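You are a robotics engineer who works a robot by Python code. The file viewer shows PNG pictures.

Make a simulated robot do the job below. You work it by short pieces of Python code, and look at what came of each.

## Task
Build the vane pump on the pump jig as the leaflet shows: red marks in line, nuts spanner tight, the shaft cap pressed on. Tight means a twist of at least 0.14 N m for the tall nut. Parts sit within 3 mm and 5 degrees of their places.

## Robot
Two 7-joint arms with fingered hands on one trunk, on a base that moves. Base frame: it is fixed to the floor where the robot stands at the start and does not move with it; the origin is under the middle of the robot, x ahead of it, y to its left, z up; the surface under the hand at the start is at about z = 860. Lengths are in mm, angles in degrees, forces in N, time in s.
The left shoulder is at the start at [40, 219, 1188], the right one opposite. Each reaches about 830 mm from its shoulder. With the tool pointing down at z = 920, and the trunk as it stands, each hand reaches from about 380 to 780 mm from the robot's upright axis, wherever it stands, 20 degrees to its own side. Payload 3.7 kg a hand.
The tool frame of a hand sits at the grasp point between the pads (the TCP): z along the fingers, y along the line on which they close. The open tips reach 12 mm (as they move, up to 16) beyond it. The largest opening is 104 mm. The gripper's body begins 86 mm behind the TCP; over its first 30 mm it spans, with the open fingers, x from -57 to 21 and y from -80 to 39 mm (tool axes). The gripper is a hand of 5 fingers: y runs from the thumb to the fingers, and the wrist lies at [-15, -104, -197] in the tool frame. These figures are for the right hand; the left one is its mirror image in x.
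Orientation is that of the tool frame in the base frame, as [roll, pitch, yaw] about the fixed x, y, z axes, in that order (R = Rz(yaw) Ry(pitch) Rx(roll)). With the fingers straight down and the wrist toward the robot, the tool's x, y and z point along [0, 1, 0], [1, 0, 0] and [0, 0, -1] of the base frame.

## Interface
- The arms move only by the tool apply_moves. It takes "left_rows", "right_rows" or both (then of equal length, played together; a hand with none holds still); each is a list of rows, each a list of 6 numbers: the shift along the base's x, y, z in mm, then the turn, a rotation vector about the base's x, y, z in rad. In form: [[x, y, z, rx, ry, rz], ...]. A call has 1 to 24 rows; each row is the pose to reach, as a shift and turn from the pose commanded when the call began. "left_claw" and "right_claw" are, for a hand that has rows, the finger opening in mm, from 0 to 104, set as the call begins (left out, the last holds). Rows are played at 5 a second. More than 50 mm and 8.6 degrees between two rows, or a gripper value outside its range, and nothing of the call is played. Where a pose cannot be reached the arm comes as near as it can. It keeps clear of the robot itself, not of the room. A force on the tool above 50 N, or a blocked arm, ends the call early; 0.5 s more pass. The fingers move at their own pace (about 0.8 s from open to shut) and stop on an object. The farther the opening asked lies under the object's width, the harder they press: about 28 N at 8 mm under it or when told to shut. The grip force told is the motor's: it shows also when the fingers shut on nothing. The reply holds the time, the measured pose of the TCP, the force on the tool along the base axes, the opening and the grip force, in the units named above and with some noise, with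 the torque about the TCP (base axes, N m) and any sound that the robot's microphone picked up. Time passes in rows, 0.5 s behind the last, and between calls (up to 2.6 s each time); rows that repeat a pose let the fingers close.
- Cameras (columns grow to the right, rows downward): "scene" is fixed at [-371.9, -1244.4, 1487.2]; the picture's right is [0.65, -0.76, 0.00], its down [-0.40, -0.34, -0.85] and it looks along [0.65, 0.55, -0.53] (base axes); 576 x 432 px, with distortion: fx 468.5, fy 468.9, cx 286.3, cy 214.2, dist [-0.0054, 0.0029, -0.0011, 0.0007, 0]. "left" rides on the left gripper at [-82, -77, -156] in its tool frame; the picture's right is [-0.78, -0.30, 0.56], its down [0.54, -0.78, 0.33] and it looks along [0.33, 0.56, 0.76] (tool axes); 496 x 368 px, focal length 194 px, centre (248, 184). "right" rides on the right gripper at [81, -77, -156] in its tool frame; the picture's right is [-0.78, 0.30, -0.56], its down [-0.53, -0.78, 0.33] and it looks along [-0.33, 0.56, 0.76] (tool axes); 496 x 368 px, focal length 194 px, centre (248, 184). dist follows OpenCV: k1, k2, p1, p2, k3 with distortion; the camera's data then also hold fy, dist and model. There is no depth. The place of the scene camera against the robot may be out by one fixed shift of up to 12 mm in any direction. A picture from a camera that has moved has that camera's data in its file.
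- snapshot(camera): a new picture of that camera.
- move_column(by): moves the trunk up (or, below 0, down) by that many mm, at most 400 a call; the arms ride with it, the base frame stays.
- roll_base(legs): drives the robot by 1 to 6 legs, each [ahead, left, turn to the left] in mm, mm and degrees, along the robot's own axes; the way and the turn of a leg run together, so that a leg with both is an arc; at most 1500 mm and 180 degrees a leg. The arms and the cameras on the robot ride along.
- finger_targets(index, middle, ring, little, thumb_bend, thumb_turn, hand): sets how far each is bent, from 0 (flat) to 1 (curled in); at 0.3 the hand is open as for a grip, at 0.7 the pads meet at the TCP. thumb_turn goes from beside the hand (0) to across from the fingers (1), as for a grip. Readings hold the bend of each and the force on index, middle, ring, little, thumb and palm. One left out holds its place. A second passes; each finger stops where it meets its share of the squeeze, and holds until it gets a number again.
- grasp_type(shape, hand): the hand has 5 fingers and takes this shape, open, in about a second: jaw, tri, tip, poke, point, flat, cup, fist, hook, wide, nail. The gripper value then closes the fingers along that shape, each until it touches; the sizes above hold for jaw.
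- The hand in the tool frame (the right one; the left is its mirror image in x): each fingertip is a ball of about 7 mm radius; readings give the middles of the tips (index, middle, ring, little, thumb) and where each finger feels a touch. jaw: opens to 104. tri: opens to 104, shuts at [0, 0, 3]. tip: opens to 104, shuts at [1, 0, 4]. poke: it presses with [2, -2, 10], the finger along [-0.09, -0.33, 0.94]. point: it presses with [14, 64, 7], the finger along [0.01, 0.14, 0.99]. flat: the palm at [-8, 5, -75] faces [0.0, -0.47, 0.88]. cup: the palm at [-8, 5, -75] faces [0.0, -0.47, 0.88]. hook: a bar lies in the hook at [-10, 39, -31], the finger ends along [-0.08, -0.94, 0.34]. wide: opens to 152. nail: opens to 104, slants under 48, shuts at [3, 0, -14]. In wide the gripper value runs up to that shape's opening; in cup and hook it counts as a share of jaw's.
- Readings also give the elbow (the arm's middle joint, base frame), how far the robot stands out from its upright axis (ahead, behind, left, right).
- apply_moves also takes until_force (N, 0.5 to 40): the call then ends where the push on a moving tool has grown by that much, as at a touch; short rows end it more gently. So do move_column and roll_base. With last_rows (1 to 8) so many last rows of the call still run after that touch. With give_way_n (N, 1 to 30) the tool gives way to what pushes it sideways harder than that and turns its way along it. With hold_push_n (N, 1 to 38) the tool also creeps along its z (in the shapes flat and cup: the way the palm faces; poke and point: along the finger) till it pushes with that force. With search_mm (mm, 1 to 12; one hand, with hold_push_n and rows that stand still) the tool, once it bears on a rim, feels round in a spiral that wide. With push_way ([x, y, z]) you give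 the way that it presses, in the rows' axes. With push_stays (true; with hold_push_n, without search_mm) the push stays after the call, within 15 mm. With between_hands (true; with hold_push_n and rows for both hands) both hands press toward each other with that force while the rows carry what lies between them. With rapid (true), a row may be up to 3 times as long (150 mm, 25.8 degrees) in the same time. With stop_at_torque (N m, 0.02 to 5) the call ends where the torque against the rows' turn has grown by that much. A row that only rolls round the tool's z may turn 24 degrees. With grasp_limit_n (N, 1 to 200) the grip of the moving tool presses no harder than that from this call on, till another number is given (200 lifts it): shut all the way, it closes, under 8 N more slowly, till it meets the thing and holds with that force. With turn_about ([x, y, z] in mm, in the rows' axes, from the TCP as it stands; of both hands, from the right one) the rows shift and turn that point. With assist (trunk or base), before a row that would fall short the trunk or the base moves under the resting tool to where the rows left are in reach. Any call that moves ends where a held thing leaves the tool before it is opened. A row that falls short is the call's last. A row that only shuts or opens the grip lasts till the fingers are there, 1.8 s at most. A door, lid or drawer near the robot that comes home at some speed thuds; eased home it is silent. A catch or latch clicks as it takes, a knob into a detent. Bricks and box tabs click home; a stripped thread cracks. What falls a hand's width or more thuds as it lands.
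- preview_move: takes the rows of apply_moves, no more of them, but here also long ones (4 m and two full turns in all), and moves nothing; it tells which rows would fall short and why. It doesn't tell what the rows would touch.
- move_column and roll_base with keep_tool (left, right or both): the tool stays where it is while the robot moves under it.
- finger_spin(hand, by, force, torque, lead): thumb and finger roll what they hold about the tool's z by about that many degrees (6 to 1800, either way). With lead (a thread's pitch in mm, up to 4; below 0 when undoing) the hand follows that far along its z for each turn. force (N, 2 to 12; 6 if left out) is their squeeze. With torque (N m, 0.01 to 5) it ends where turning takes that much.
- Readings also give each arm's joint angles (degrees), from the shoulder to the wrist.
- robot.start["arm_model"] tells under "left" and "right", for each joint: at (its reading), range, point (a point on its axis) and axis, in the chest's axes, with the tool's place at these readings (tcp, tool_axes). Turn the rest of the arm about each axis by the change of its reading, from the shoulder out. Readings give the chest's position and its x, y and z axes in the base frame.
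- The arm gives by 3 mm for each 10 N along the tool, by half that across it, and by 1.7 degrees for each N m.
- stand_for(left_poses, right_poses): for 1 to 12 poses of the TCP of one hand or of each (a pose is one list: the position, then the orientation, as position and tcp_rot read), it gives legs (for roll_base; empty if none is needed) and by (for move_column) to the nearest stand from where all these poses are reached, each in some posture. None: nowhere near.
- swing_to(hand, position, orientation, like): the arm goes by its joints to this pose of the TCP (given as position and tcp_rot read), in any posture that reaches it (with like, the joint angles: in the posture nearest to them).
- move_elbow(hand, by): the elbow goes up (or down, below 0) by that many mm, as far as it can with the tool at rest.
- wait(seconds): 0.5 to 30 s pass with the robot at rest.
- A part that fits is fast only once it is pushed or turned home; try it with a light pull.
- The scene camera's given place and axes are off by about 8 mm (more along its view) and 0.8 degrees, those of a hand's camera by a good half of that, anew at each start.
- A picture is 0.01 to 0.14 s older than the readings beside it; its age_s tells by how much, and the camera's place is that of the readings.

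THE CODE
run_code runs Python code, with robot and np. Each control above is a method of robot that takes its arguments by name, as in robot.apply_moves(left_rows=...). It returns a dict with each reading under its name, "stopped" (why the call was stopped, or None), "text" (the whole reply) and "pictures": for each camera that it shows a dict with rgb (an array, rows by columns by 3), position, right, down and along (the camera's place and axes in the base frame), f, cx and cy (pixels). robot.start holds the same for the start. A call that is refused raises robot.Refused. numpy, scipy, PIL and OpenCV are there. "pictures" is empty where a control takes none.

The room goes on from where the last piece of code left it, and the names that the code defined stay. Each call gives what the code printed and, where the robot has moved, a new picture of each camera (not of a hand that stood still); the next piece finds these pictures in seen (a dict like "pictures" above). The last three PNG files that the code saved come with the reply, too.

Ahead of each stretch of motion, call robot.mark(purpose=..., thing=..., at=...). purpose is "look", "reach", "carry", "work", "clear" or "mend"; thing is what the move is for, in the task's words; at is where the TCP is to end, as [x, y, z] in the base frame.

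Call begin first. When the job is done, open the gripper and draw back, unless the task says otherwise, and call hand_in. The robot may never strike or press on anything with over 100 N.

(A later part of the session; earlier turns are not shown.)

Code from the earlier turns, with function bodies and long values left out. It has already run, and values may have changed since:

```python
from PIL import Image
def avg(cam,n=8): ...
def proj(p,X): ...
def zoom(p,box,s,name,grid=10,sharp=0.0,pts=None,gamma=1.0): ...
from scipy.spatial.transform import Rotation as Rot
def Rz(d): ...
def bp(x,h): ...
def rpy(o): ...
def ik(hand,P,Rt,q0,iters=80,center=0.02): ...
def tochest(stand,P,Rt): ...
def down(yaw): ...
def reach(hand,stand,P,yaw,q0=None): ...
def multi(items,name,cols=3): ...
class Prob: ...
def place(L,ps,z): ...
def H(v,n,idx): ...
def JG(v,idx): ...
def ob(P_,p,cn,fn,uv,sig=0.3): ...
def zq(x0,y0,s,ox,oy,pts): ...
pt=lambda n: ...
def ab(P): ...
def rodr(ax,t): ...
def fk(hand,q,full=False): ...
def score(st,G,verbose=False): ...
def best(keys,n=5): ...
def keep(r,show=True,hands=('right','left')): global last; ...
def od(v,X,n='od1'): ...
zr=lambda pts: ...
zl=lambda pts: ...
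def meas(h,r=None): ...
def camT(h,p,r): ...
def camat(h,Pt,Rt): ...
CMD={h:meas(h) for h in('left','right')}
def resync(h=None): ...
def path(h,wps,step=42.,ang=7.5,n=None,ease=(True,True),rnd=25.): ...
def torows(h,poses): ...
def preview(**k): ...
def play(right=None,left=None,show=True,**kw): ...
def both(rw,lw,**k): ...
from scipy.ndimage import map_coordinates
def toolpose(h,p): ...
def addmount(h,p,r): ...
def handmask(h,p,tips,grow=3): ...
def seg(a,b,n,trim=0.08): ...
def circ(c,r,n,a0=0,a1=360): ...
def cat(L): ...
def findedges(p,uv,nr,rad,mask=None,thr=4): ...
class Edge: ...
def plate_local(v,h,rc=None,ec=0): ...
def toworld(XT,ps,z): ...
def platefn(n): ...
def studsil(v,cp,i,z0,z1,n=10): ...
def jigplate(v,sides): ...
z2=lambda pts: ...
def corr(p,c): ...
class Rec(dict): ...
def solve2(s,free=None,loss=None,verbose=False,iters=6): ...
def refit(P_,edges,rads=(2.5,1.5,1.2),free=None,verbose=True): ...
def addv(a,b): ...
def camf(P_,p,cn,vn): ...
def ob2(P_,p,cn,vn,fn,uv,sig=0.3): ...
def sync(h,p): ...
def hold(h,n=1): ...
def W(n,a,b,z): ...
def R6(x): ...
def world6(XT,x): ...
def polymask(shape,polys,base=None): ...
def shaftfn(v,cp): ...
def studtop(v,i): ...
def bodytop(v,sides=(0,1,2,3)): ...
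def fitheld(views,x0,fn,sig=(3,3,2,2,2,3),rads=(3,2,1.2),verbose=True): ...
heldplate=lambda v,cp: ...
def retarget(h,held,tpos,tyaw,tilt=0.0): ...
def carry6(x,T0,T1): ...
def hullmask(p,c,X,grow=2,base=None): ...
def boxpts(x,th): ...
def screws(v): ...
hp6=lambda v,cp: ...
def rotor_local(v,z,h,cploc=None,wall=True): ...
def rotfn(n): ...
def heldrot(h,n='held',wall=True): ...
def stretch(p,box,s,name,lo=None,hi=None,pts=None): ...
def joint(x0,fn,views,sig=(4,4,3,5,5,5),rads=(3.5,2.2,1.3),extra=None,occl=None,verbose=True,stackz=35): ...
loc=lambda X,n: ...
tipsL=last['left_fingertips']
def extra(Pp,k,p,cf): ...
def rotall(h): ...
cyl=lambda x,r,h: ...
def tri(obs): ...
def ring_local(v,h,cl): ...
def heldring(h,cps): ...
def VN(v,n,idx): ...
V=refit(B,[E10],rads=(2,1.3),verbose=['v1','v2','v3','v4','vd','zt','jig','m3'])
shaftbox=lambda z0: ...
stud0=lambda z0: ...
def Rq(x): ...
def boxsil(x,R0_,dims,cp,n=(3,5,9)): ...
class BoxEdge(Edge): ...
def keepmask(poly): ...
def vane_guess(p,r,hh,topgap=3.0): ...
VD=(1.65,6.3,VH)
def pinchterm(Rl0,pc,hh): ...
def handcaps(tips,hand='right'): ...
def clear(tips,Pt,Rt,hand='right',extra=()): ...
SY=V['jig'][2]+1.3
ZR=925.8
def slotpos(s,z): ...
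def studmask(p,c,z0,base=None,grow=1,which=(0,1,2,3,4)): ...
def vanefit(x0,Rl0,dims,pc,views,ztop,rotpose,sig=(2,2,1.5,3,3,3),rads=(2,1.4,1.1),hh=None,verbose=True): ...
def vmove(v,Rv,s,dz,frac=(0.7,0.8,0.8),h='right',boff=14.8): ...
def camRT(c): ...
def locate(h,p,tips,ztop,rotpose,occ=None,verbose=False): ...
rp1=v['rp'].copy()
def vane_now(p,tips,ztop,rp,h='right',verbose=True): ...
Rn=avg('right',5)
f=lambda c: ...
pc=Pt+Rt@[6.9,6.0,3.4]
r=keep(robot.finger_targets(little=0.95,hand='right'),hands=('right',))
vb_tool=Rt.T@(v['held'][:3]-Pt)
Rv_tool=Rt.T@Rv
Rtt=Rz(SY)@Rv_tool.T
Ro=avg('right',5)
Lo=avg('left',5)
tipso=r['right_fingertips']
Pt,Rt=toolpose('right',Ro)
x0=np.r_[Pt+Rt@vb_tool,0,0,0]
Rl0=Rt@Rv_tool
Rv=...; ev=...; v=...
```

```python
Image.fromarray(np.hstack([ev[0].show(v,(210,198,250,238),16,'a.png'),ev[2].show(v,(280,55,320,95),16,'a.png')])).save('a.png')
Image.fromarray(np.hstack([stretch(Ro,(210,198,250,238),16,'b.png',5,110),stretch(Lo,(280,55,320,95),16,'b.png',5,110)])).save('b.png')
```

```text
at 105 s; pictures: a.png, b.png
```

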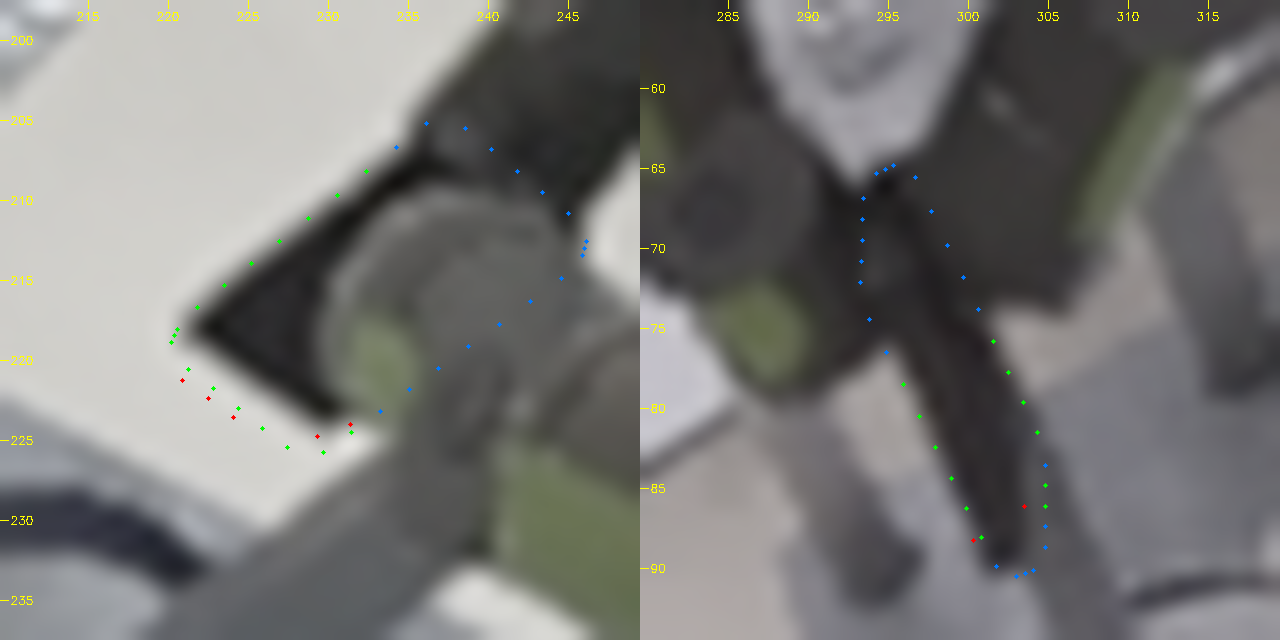

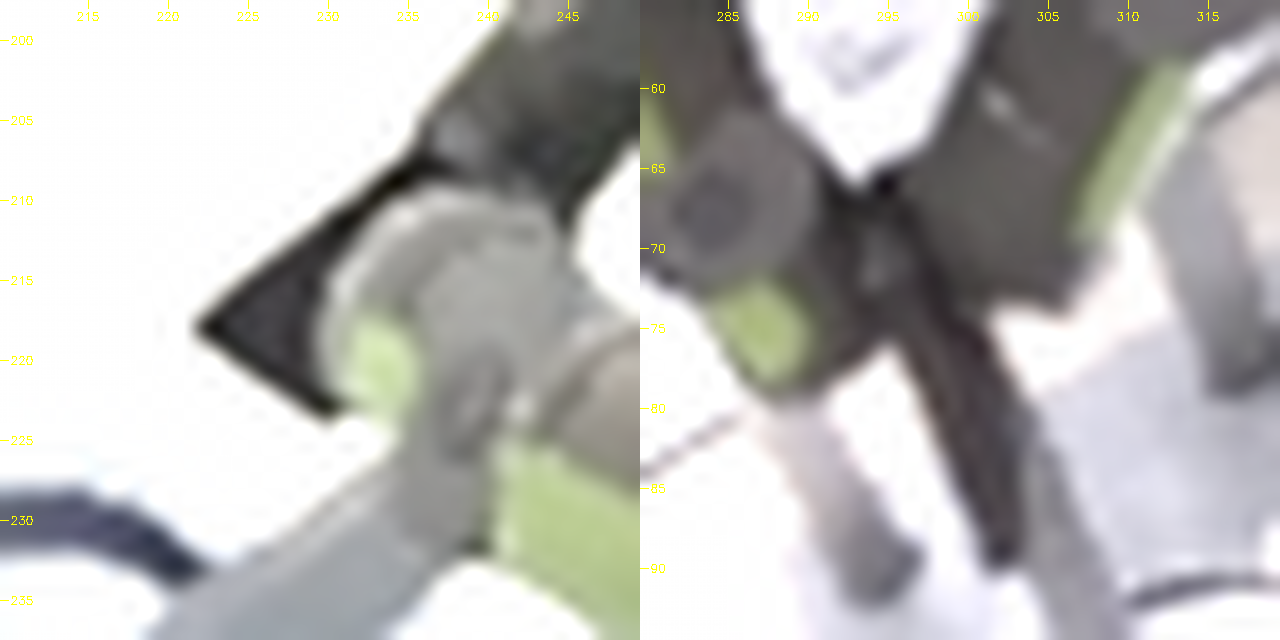

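```python
def findedges(p,uv,nr,rad,mask=None,thr=4):
    img=p['rgbf'] if 'rgbf' in p else p['rgb'].astype(np.float32)
    ts=np.arange(-rad-2.5,rad+2.51,0.125); tg=np.c_[nr[:,1],-nr[:,0]]; prof=0
    if 'coef' not in p:
        from scipy.ndimage import spline_filter
        p['coef']=[spline_filter(img[...,k],3) for k in range(3)]
    for o in(-0.6,0,0.6):
        q=uv[:,None,:]+ts[None,:,None]*nr[:,None,:]+o*tg[:,None,:]
        prof=prof+np.stack([map_coordinates(p['coef'][k],[q[...,1],q[...,0]],order=3,prefilter=False,mode='nearest') for k in range(3)],-1)/3
    g=np.linalg.norm(prof[:,8:]-prof[:,:-8],axis=2); tt=ts[4:-4]
    pk=np.zeros_like(g); pk[:,1:-1]=((g[:,1:-1]>=g[:,:-2])&(g[:,1:-1]>g[:,2:]))*g[:,1:-1]
    from scipy.ndimage import maximum_filter1d
    pk=pk*(pk>0.3*maximum_filter1d(g,37,axis=1))   # drop halos beside a much stronger edge
    sc=np.sqrt(pk)*np.exp(-0.5*(tt/(rad*0.8))**2)*(np.abs(tt)<=rad); i=sc.argmax(1); k=np.arange(len(i))
    ok=(sc[k,i]>0)&(g[k,i]>thr)&(uv[:,0]>3)&(uv[:,1]>3)&(uv[:,0]<img.shape[1]-4)&(uv[:,1]<img.shape[0]-4)
    e=uv+tt[i][:,None]*nr
    if mask is not None:
        ii=np.clip(np.round(e).astype(int),0,[img.shape[1]-1,img.shape[0]-1]); ok&=mask[ii[:,1],ii[:,0]]==0
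    return e,ok,g[k,i]
Rl1=Rz(-6)@Rl0; x1=x0+[1.2,0.8,0,0,0,0]
v,Rv,ev=vanefit(x1,Rl1,VD,Pt+Rt@[8.1,6.1,3.2],[('right',Ro,tipso,[(217,219),(232,204),(234,208),(228.5,214),(228.5,220),(230.5,222.5),(229,226)]),('left',Lo,tipsL,[(293,78),(302,75),(304,79),(302.3,80),(302.3,82),(304,82),(304.5,91),(299,92)])],ZR,rp1,sig=(2,2,1.5,4,4,6),rads=(2.5,1.8,1.2))
Image.fromarray(np.hstack([ev[0].show(v,(210,198,250,238),16,'a.png'),ev[2].show(v,(280,55,320,95),16,'a.png')])).save('a.png')
Pt,Rt=toolpose('right',Ro); vb_tool=Rt.T@(v['held'][:3]-Pt); Rv_tool=Rt.T@Rv
Rtt=Rz(SY)@Rv_tool.T
for depth in(0,13,17):
    Ptt=slotpos(1,ZR-depth)-Rtt@vb_tool; print(depth,clear(tipso,Ptt,Rtt))
```

```text
held [ 197.37 -661.96  976.18   -2.08   -3.69   -3.64] +- [0.21 0.3  0.36 1.4  0.97 1.63]
rp [ 193.1  -678.44  925.7    -0.      0.03  -11.34] +- [0.17 0.19 0.28 0.1  0.1  0.58]
vw0 [-0.07 -0.13  0.03 -0.46  0.64 -0.47 -0.    0.   -0.  ] +- [0.05 0.06 0.05 0.23 0.22 0.29 0.   0.   0.  ]
vw1 [-0.01 -0.03 -0.04 -0.14 -0.19  0.02  0.    0.   -0.  ] +- [0.04 0.05 0.03 0.23 0.26 0.17 0.   0.   0.  ]
wrms 0.553 323
vane bottom in slot frame [ 0.95 17.   50.47] rot [  0.87  -3.98 -14.69]
0 [(-1.8, 'f3m', 'stud2'), (-0.8, 'f3d', 'stud2'), (1.3, 'td', 'shaft+'), (4.9, 'td', 'shaft-')]
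13 [(-1.8, 'f3m', 'stud2'), (-0.8, 'f3d', 'stud2'), (1.2, 'f3p', 'stud2'), (1.3, 'td', 'shaft+')]
17 [(-1.8, 'f3m', 'stud2'), (-0.8, 'f3d', 'stud2'), (-0.7, 'f3p', 'stud2'), (1.3, 'td', 'shaft+')]
at 105 s; pictures: a.png
```

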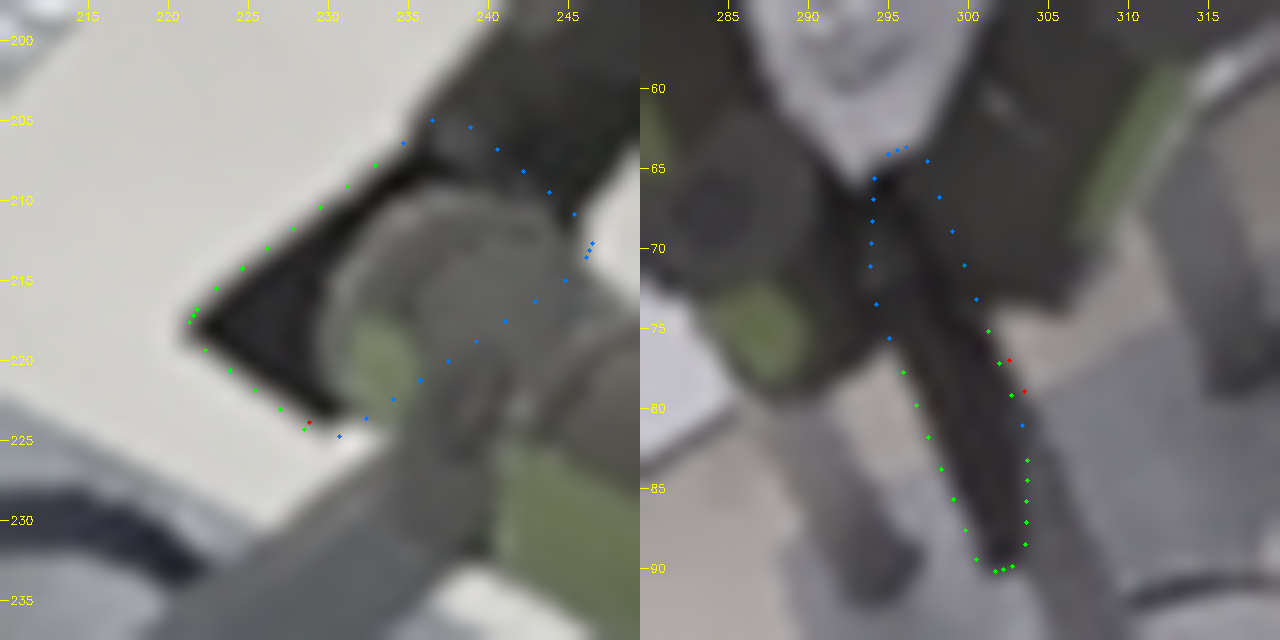

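```python
co=corr(Ro,V['cR']+v['vw0']); Pc,Ac=camRT(co); vb_cam=Ac.T@(v['held'][:3]-Pc); Rv_cam=Ac.T@Rv
v['rp'][5]=-10.9
tp,tR=vmove(v,Rv,1,14,frac=(0.5,0.9,0.92),boff=15.2)
r=play(right=path('right',[(tp+[0,1,24],tR),(tp,tR)],step=12,ang=4,rnd=5)); print(r['right_fingertips'],r.get('right_touch'))
Rp=avg('right',5); Lp=avg('left',5); tipsp=r['right_fingertips']
v2_,Rv2,es,c=vane_now(Rp,tipsp,ZR,rp1,verbose=False)
x0=v2_['held']; Rl0=Rv2
multi([(Rp,(200,195,255,245),12,f(c)),(Lp,(280,70,335,120),12,f(corr(Lp,V['cL'])))],'a.png',2)
```

```text
t 107.2 stopped: None
  right [190.5, -672.2, 965.5] [165.2, -0.1, 88.1] F [0.3, 0.1, -0.6] T [-0.01, -0.04, 0.02] w 0.0 g 2.0 ff [1.9, 0.0, 0.1, 0.1, 2.0, 0.0]
  >> right joints allow a turn about the tool's z of: [60.0, -100.0]
[[8.0, 12.7, 4.9], [-11.1, 51.8, 4.7], [-27.3, 52.5, 0.2], [-40.2, 6.3, -19.0], [7.4, -0.6, 1.2]] [[7.7, 8.5, 3.6], None, None, None, [7.3, 3.9, 3.3]]
vane bottom in slot frame [ 0.22 15.19 13.93] rot [ 0.28 -0.17 -1.59]
at 107 s; pictures: scene, right, a.png
```

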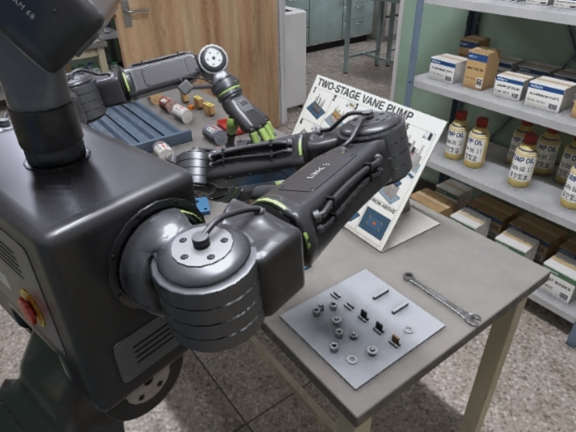

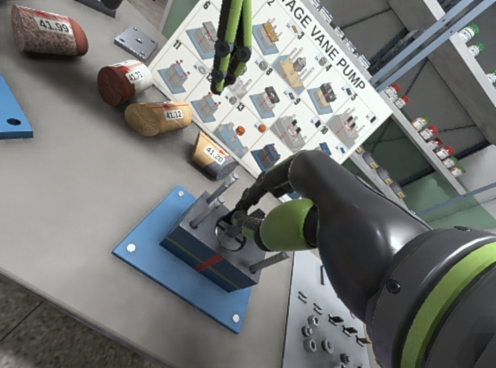

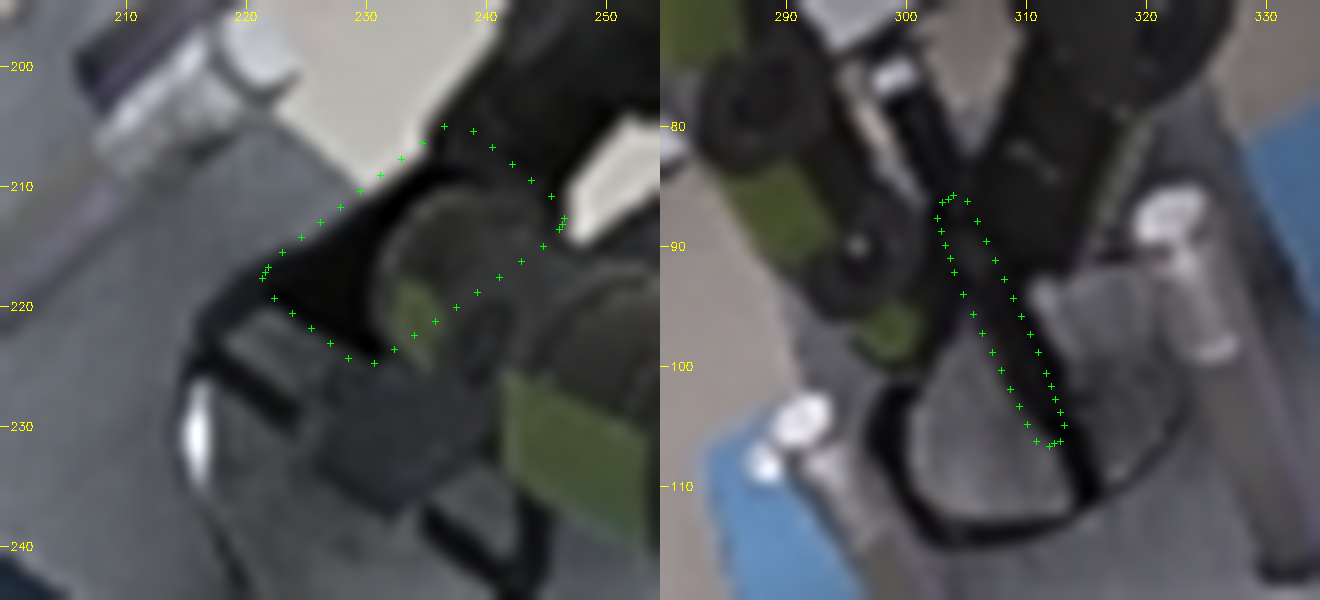

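```python
Pt,Rt=toolpose('right',Rp)
v,Rv,ev=vanefit(x0,Rl0,VD,Pt+Rt@[7.5,6.2,3.4],[('right',Rp,tipsp,[(221.5,213),(232,204),(234,208),(229,214),(229,220),(231,222.5),(229,226),(221,220.5),(224,216.5)]),('left',Lp,tipsL,[(302,98),(311,94),(315,102),(309,106)])],ZR,rp1,sig=(1.5,1.5,.7,3,3,6),rads=(2,1.5,1.2))
Image.fromarray(np.hstack([ev[0].show(v,(210,198,250,238),16,'a.png',.5),ev[2].show(v,(288,76,328,116),16,'a.png',.5)])).save('a.png')
Image.fromarray(np.hstack([stretch(Rp,(210,198,250,238),16,'b.png',3,90),stretch(Lp,(288,76,328,116),16,'b.png',3,90)])).save('b.png')
```

```text
held [ 195.21 -663.41  939.79    2.19    2.88   -6.31] +- [0.23 0.35 0.41 1.49 1.23 1.68]
rp [ 193.2  -678.13  925.64   -0.01    0.02  -10.92] +- [0.18 0.19 0.28 0.1  0.1  0.6 ]
vw0 [-0.12 -0.08 -0.02 -0.18  1.01 -0.74 -0.    0.   -0.  ] +- [0.06 0.06 0.05 0.22 0.22 0.26 0.   0.   0.  ]
vw1 [-0.02 -0.02 -0.06 -0.14 -0.14  0.12  0.    0.    0.  ] +- [0.04 0.05 0.03 0.23 0.26 0.17 0.   0.   0.  ]
wrms 0.561 299
vane bottom in slot frame [-0.82 14.83 14.15] rot [ 1.83  3.08 -7.86]
at 107 s; pictures: a.png, b.png
```

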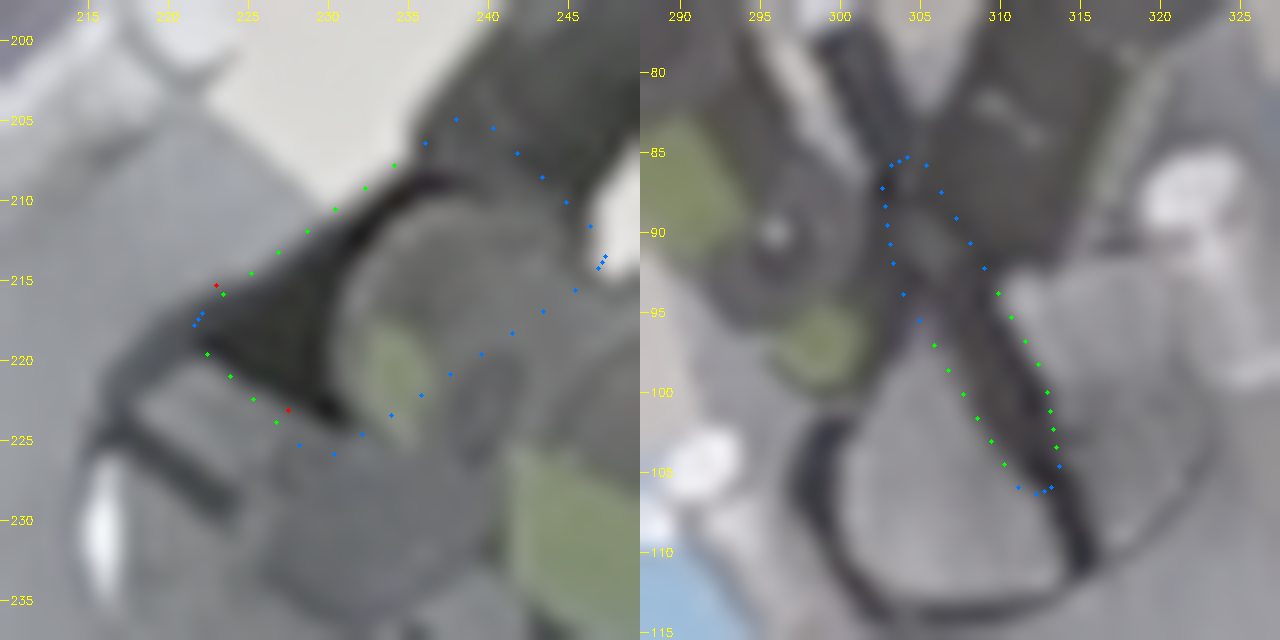

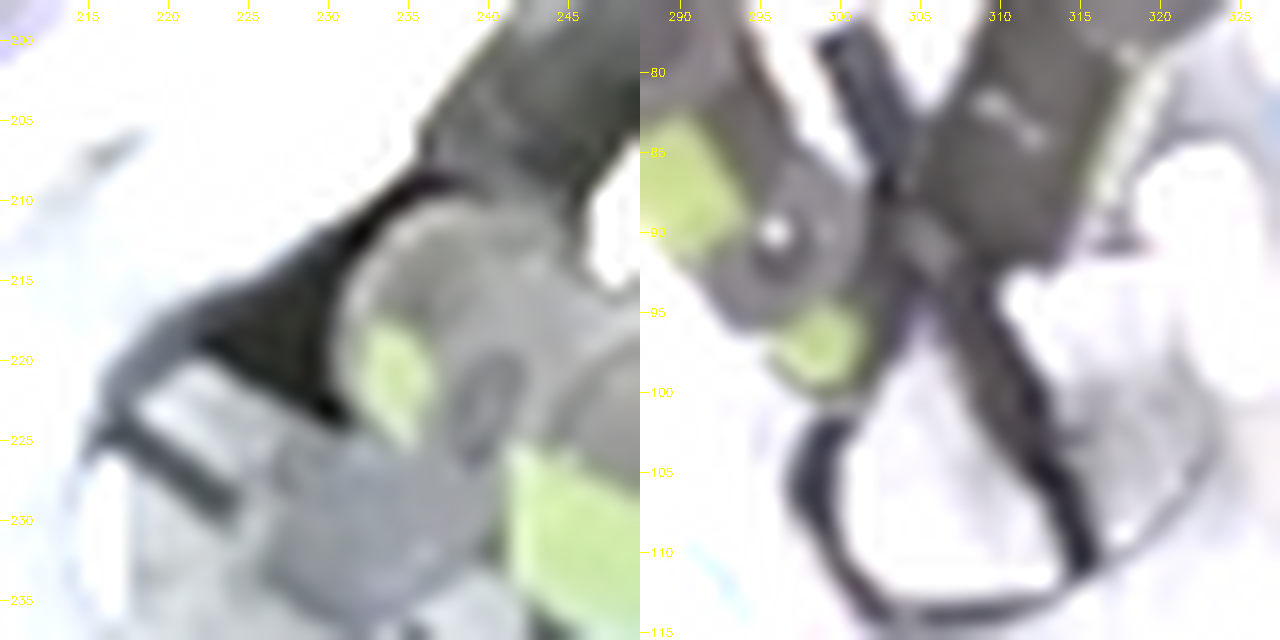

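```python
def vanefitR(p,r,x0,Rl0,dims,kp,ztop,rp,sig=(1.5,1.5,.4,1.2,3,8),rads=(2,1.4,1.1)):
    c,vv,es=locate('right',p,r['right_fingertips'],ztop,rp,boxsil(x0,Rl0,dims,np.zeros(3))[0])
    Pp=Prob(); Pp.v=dict(vv); Pp.add('held',x0,sig); e=BoxEdge(p,lambda v:c,Rl0,dims,keepmask(kp),sig=0.25)
    Pt,Rt=toolpose('right',p); tc=r['right_touch']; pc=Pt+Rt@((np.array(tc[0])+np.array(tc[4]))/2)
    Pp.terms.append(lambda v:(((Rq(v['held'])@Rl0).T@(pc-v['held'][:3]))[:1])/1.0)
    v=refit(Pp,[e],rads=rads,free=['held'],verbose=['held']); Rv=Rq(v['held'])@Rl0; Rs=Rz(v['rp'][5])
    print('vane bottom in slot frame',Rs.T@(v['held'][:3]-v['rp'][:3]),'rot',np.degrees(Rot.from_matrix(Rs.T@Rv).as_rotvec()))
    return v,Rv,e,c
kp=[(225,212),(232,205),(234,208),(229,214),(229,220),(231,222.5),(230.5,226),(221.5,221),(222,218.3),(226,217)]
v,Rv,e,c=vanefitR(Rp,r,x0,Rz(8)@Rl0,VD,kp,ZR,rp1)
e.show(v,(210,198,250,238),18,'a.png',.5);
```

```text
held [ 196.12 -664.08  939.52    0.38    1.34    5.05] +- [0.33 0.31 0.38 1.02 1.75 2.62]
wrms 0.415 13
vane bottom in slot frame [ 0.29 14.54 13.84] rot [ 0.5   1.25 11.45]
at 107 s; pictures: a.png
```

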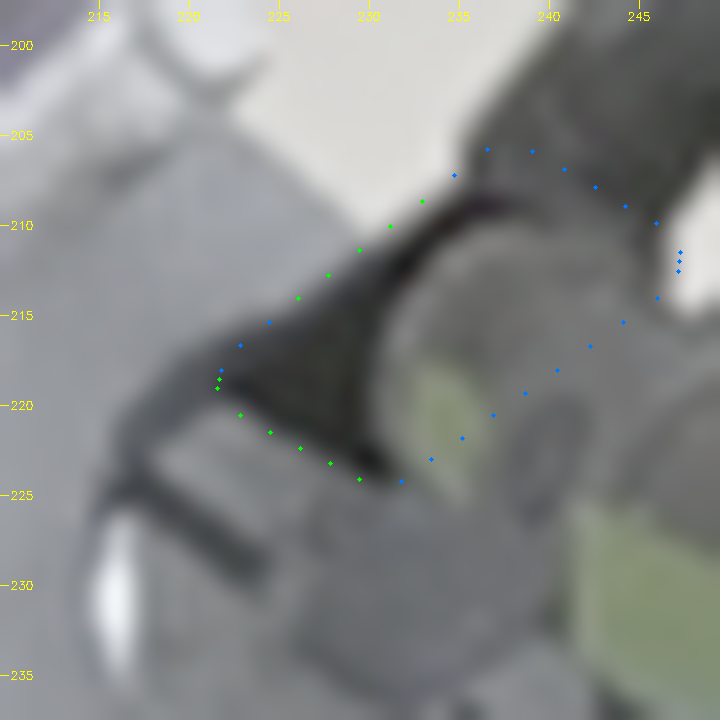

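```python
Pc,Ac=camRT(c); vb_cam=Ac.T@(v['held'][:3]-Pc); Rv_cam=Ac.T@Rv
tp,tR=vmove(v,Rv,1,4,frac=(0.3,0.7,0.97),boff=14.7)
r=play(right=path('right',[(tp,tR)],step=6,ang=4.5)); print(r['right_fingertips'],r.get('right_touch'))
Rp=avg('right',6); Lp=avg('left',5); tipsp=r['right_fingertips']
v2_,Rv2,es,c=vane_now(Rp,tipsp,ZR,rp1,verbose=False)
x0=v2_['held']; Rl0=Rv2
Image.fromarray(np.hstack([stretch(Rp,(210,198,250,238),16,'b.png',3,110,pts=f(c)),stretch(Lp,(290,80,330,120),16,'b.png',3,110,pts=f(corr(Lp,V['cL'])))])).save('b.png')
```

```text
t 108.7 stopped: None
  right [186.8, -671.5, 956.1] [164.2, -0.2, 77.5] F [-0.7, 0.0, 0.0] T [0.0, 0.02, 0.01] w 0.0 g 2.1 ff [1.8, 0.0, 0.0, 0.0, 1.9, 0.1]
  >> right joints allow a turn about the tool's z of: [50.0, -100.0]
[[8.0, 12.7, 4.9], [-11.1, 51.8, 4.7], [-27.3, 52.5, 0.2], [-40.2, 6.3, -19.0], [7.4, -0.6, 1.2]] [[8.3, 7.9, 4.5], None, None, None, [8.7, 5.1, 3.2]]
vane bottom in slot frame [-0.28 13.91  4.84] rot [0.53 0.03 0.43]
at 109 s; pictures: scene, right, b.png
```

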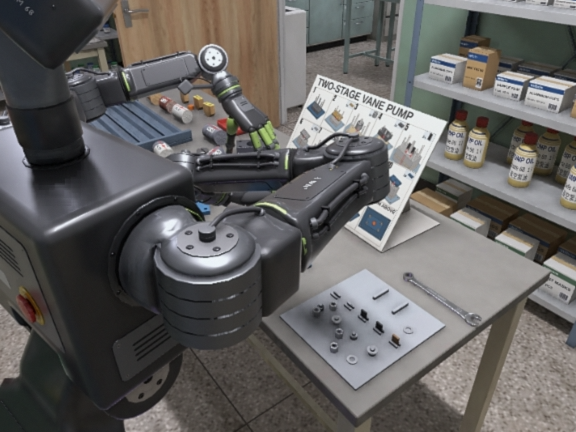

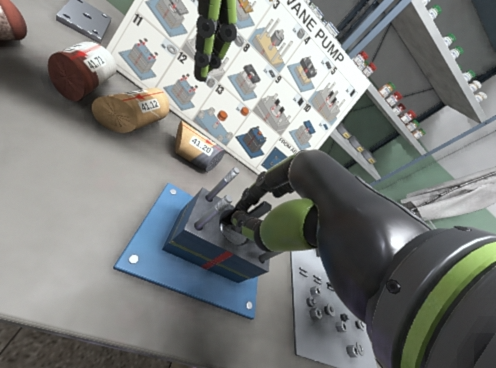

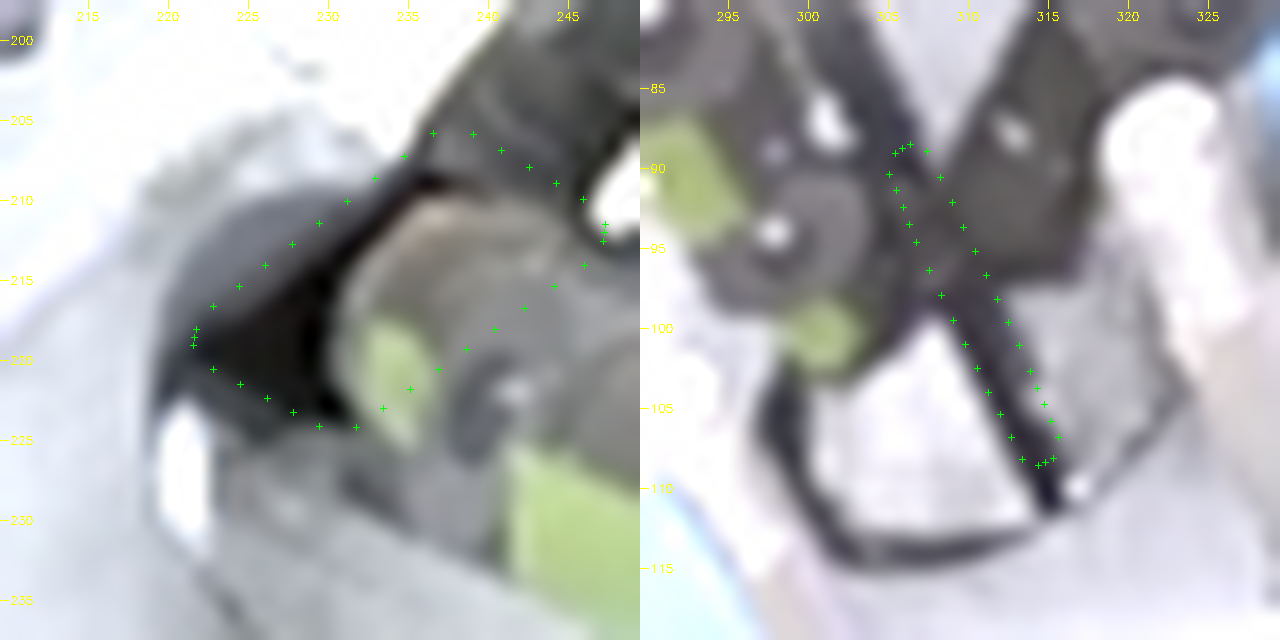

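```python
tp,tR=vmove(v2_,Rv2,1,1.5,frac=(0,0,0),boff=14.75)
r=play(right=[(tp-[0,0,d],tR) for d in(-1,0,1.3,2.8,5,8,11.5,15)],until_force=2.0)
print(r['right_fingertips'],r.get('right_touch'))
Rq_=avg('right',5); Lq=avg('left',4)
v2_,Rv2,es,c=vane_now(Rq_,r['right_fingertips'],ZR,rp1,verbose=False)
Image.fromarray(np.hstack([stretch(Rq_,(210,190,260,240),13,'a.png',3,120),stretch(Lq,(285,75,335,125),13,'a.png',3,120)])).save('a.png')
```

```text
t 109.9 stopped: stopped in row 3 (right hand): the force on the tool changed by as much as was asked; the commanded pose now lies on the row's line, as far along as the tool got
  right [187.7, -669.1, 951.5] [164.2, -0.2, 77.6] F [0.7, 1.1, -0.7] T [0.0, 0.0, -0.02] w 0.0 g 2.1 ff [2.0, 0.0, 0.0, 0.1, 2.1, 0.0]
  >> right joints allow a turn about the tool's z of: [50.0, -100.0] | stopped in row 3 (right hand): the force on the tool changed by as much as was asked; the commanded pose now lies on the row's line, as far along as the tool got
[[8.0, 12.7, 4.9], [-11.1, 51.8, 4.7], [-27.3, 52.5, 0.2], [-40.2, 6.3, -19.0], [7.4, -0.6, 1.2]] [[7.3, 9.2, 3.7], None, None, None, [7.3, 5.2, 3.3]]
vane bottom in slot frame [-0.19 16.33  0.64] rot [0.54 0.08 0.57]
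at 110 s; pictures: scene, right, a.png
```

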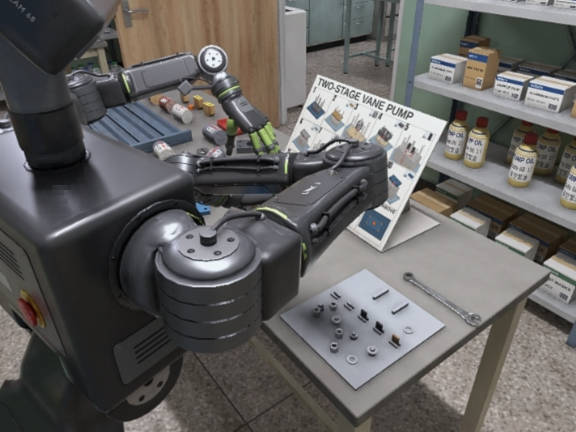

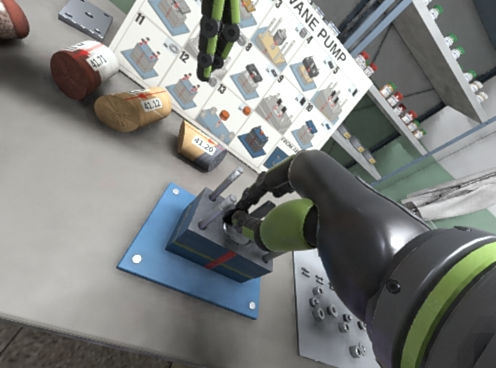

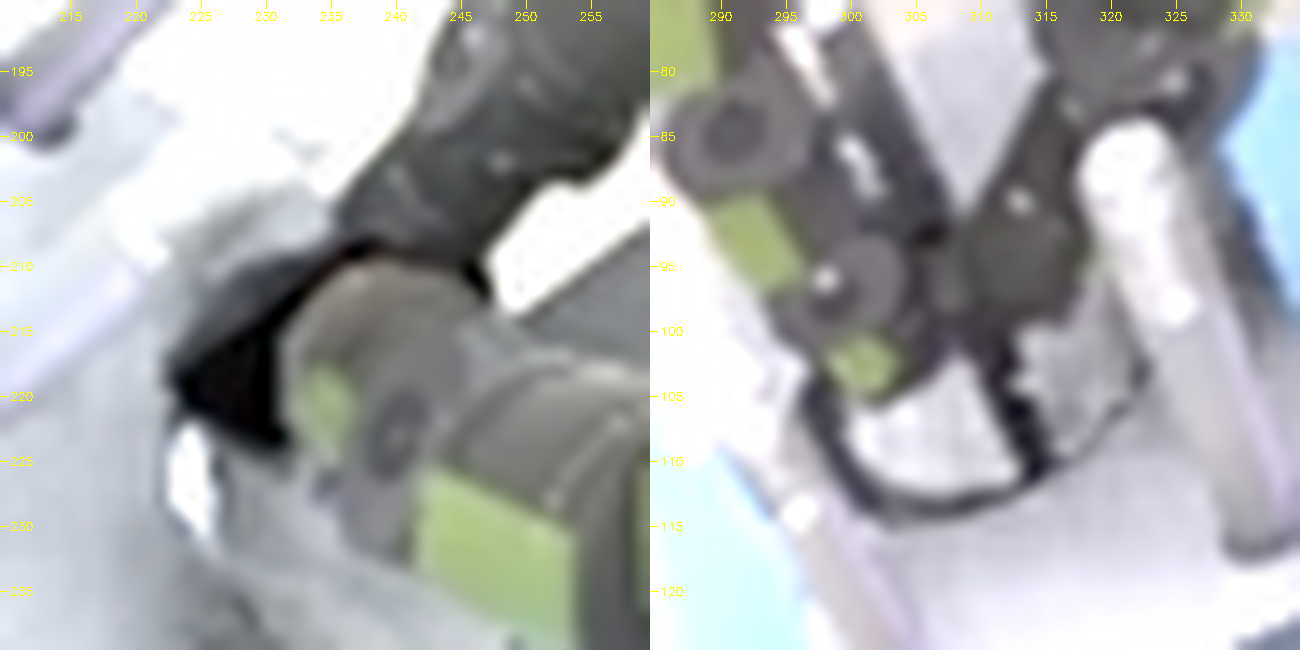

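```python
p0,R_=CMD['right']
r=play(right=[(p0+Rz(SY)@[0.1,-1.3,0.6],R_)])
Rq_=avg('right',6); Lq=avg('left',4)
v2_,Rv2,es,c=vane_now(Rq_,r['right_fingertips'],ZR,rp1,verbose=False); x0=v2_['held']; Rl0=Rv2
slot=np.array([rp1[:3]+Rz(SY)@[a,b,0] for a in(-2,2) for b in(7.8,18.2,21.6)])
Image.fromarray(np.hstack([stretch(Rq_,(212,200,247,235),19,'a.png',3,100,pts=f(c)),stretch(Rq_,(212,200,247,235),19,'a.png',3,100,pts=proj(c,slot))])).save('a.png')
```

```text
t 110.3 stopped: None
  right [187.2, -670.4, 951.8] [164.2, -0.2, 77.6] F [-0.7, 0.1, 0.9] T [-0.01, 0.0, 0.03] w 0.0 g 2.1 ff [1.9, 0.1, 0.0, 0.0, 2.1, 0.0]
  >> right joints allow a turn about the tool's z of: [50.0, -100.0]
vane bottom in slot frame [-0.1  14.77  1.53] rot [0.57 0.11 0.59]
at 110 s; pictures: scene, a.png
```

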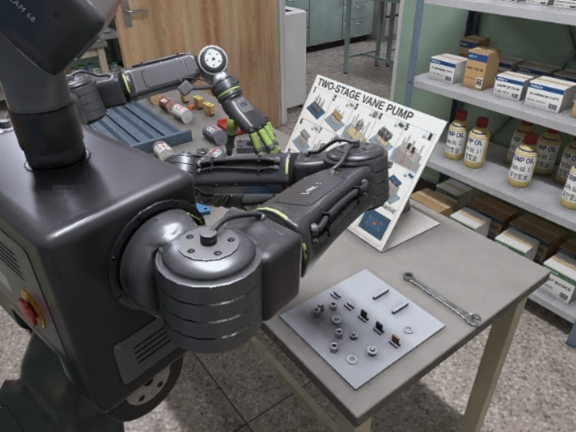

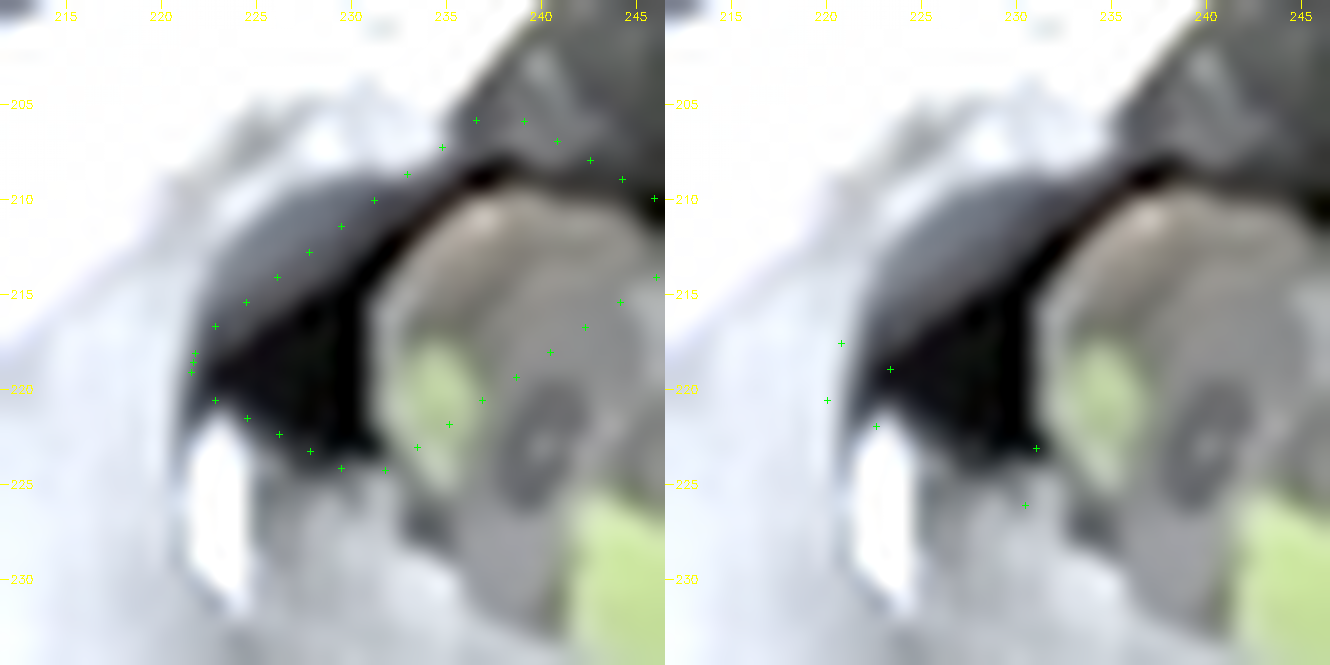

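```python
p0,R_=CMD['right']
r=play(right=[(p0+Rz(SY)@[0,-0.1,-d],R_) for d in(1.2,2.6,4.5,7,10,13,15.5)],until_force=2.0)
print(r['right_fingertips'],r.get('right_touch'))
Rq_=avg('right',5); Lq=avg('left',4)
v2_,Rv2,es,c=vane_now(Rq_,r['right_fingertips'],ZR,rp1,verbose=False)
Image.fromarray(np.hstack([stretch(Rq_,(210,190,260,240),13,'a.png',3,120),stretch(Lq,(285,75,335,125),13,'a.png',3,120)])).save('a.png')
```

```text
t 112.5 stopped: stopped in row 7 (right hand): the force on the tool changed by as much as was asked; the commanded pose now lies on the row's line, as far along as the tool got
  right [187.9, -671.5, 936.8] [164.2, -0.2, 77.6] F [-0.8, 0.4, 0.3] T [-0.01, 0.0, 0.01] w 0.0 g 2.1 ff [1.9, 0.0, 0.0, 0.0, 2.1, 0.0]
  >> right joints allow a turn about the tool's z of: [50.0, -100.0] | stopped in row 7 (right hand): the force on the tool changed by as much as was asked; the commanded pose now lies on the row's line, as far along as the tool got
[[8.0, 12.7, 4.9], [-11.1, 51.8, 4.7], [-27.3, 52.5, 0.2], [-40.2, 6.3, -19.0], [7.4, -0.6, 1.2]] [[9.0, 9.0, 3.2], None, None, None, [6.1, 4.9, 2.9]]
vane bottom in slot frame [  0.04  14.19 -13.16] rot [0.54 0.14 0.63]
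at 112 s; pictures: scene, right, a.png
```

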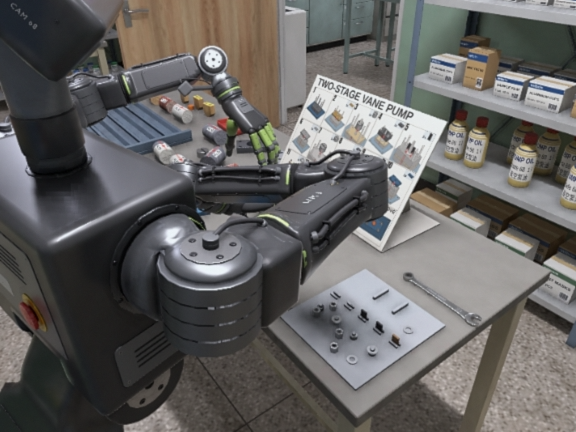

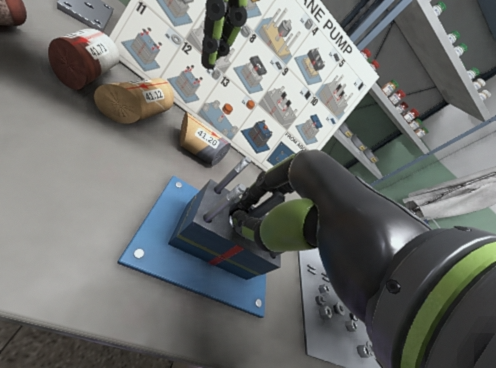

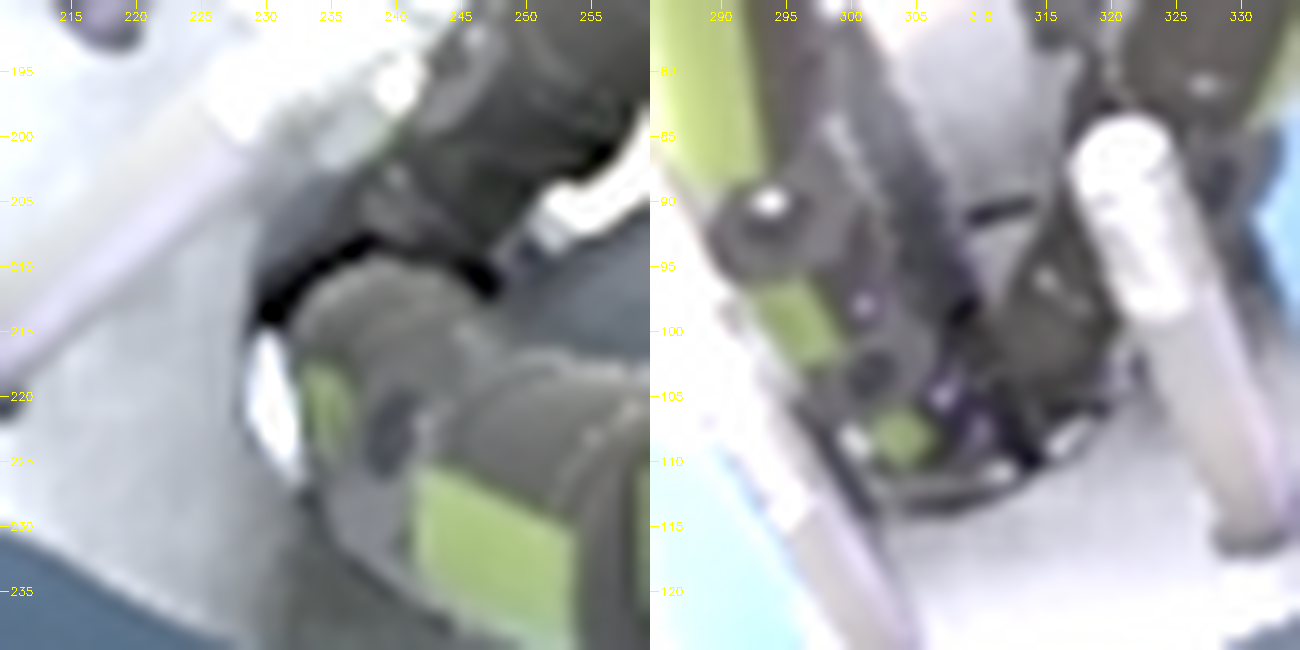

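```python
robot.mark(purpose='clear',thing='tall vane',at=[188,-671,1002])
r=keep(robot.finger_targets(index=0.62,thumb_bend=0.725,hand='right'),hands=('right',)); print(r['right_fingertips'],r['right_bend'])
p0,R_=CMD['right']
r=play(right=path('right',[(p0+[0,0,66],None)],step=25)); print(r['right_fingertips'],r['right_bend'])
Rr_=avg('right',6); Lr=avg('left',5); tipsr=r['right_fingertips']
Image.fromarray(np.hstack([stretch(Rr_,(185,215,245,270),12,'a.png',5,170),stretch(Lr,(285,70,340,125),12,'a.png',5,150)])).save('a.png')
```

```text
t 113.8 stopped: None
  right [188.7, -672.6, 940.5] [163.8, -0.5, 77.2] F [2.3, 0.0, 6.2] T [0.04, -0.02, -0.03] w 7.6 g 4.0 ff [0.1, 0.1, 0.0, 0.4, 6.9, 0.0]
[[7.7, 15.7, 5.5], [-11.1, 51.8, 4.7], [-27.3, 52.5, 0.2], [-34.9, -6.0, -26.0], [6.0, -7.9, 2.9]] [0.63, 0.35, 0.35, 0.79, 0.72, 0.98]
t 115.3 stopped: None
  right [187.6, -671.0, 1002.1] [164.2, -0.2, 77.4] F [-0.8, 0.9, -0.1] T [0.0, -0.01, 0.0] w 12.0 g 0.0 ff [0.1, 0.0, 0.1, 0.0, 0.0, 0.0]
  >> right joints allow a turn about the tool's z of: [50.0, -280.0]
[[6.0, 18.6, 6.0], [-11.1, 51.8, 4.7], [-27.3, 52.5, 0.2], [-30.9, -16.9, -39.6], [4.4, -7.9, 4.2]] [0.6, 0.35, 0.35, 0.86, 0.75, 0.99]
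at 115 s; pictures: scene, right, a.png
```

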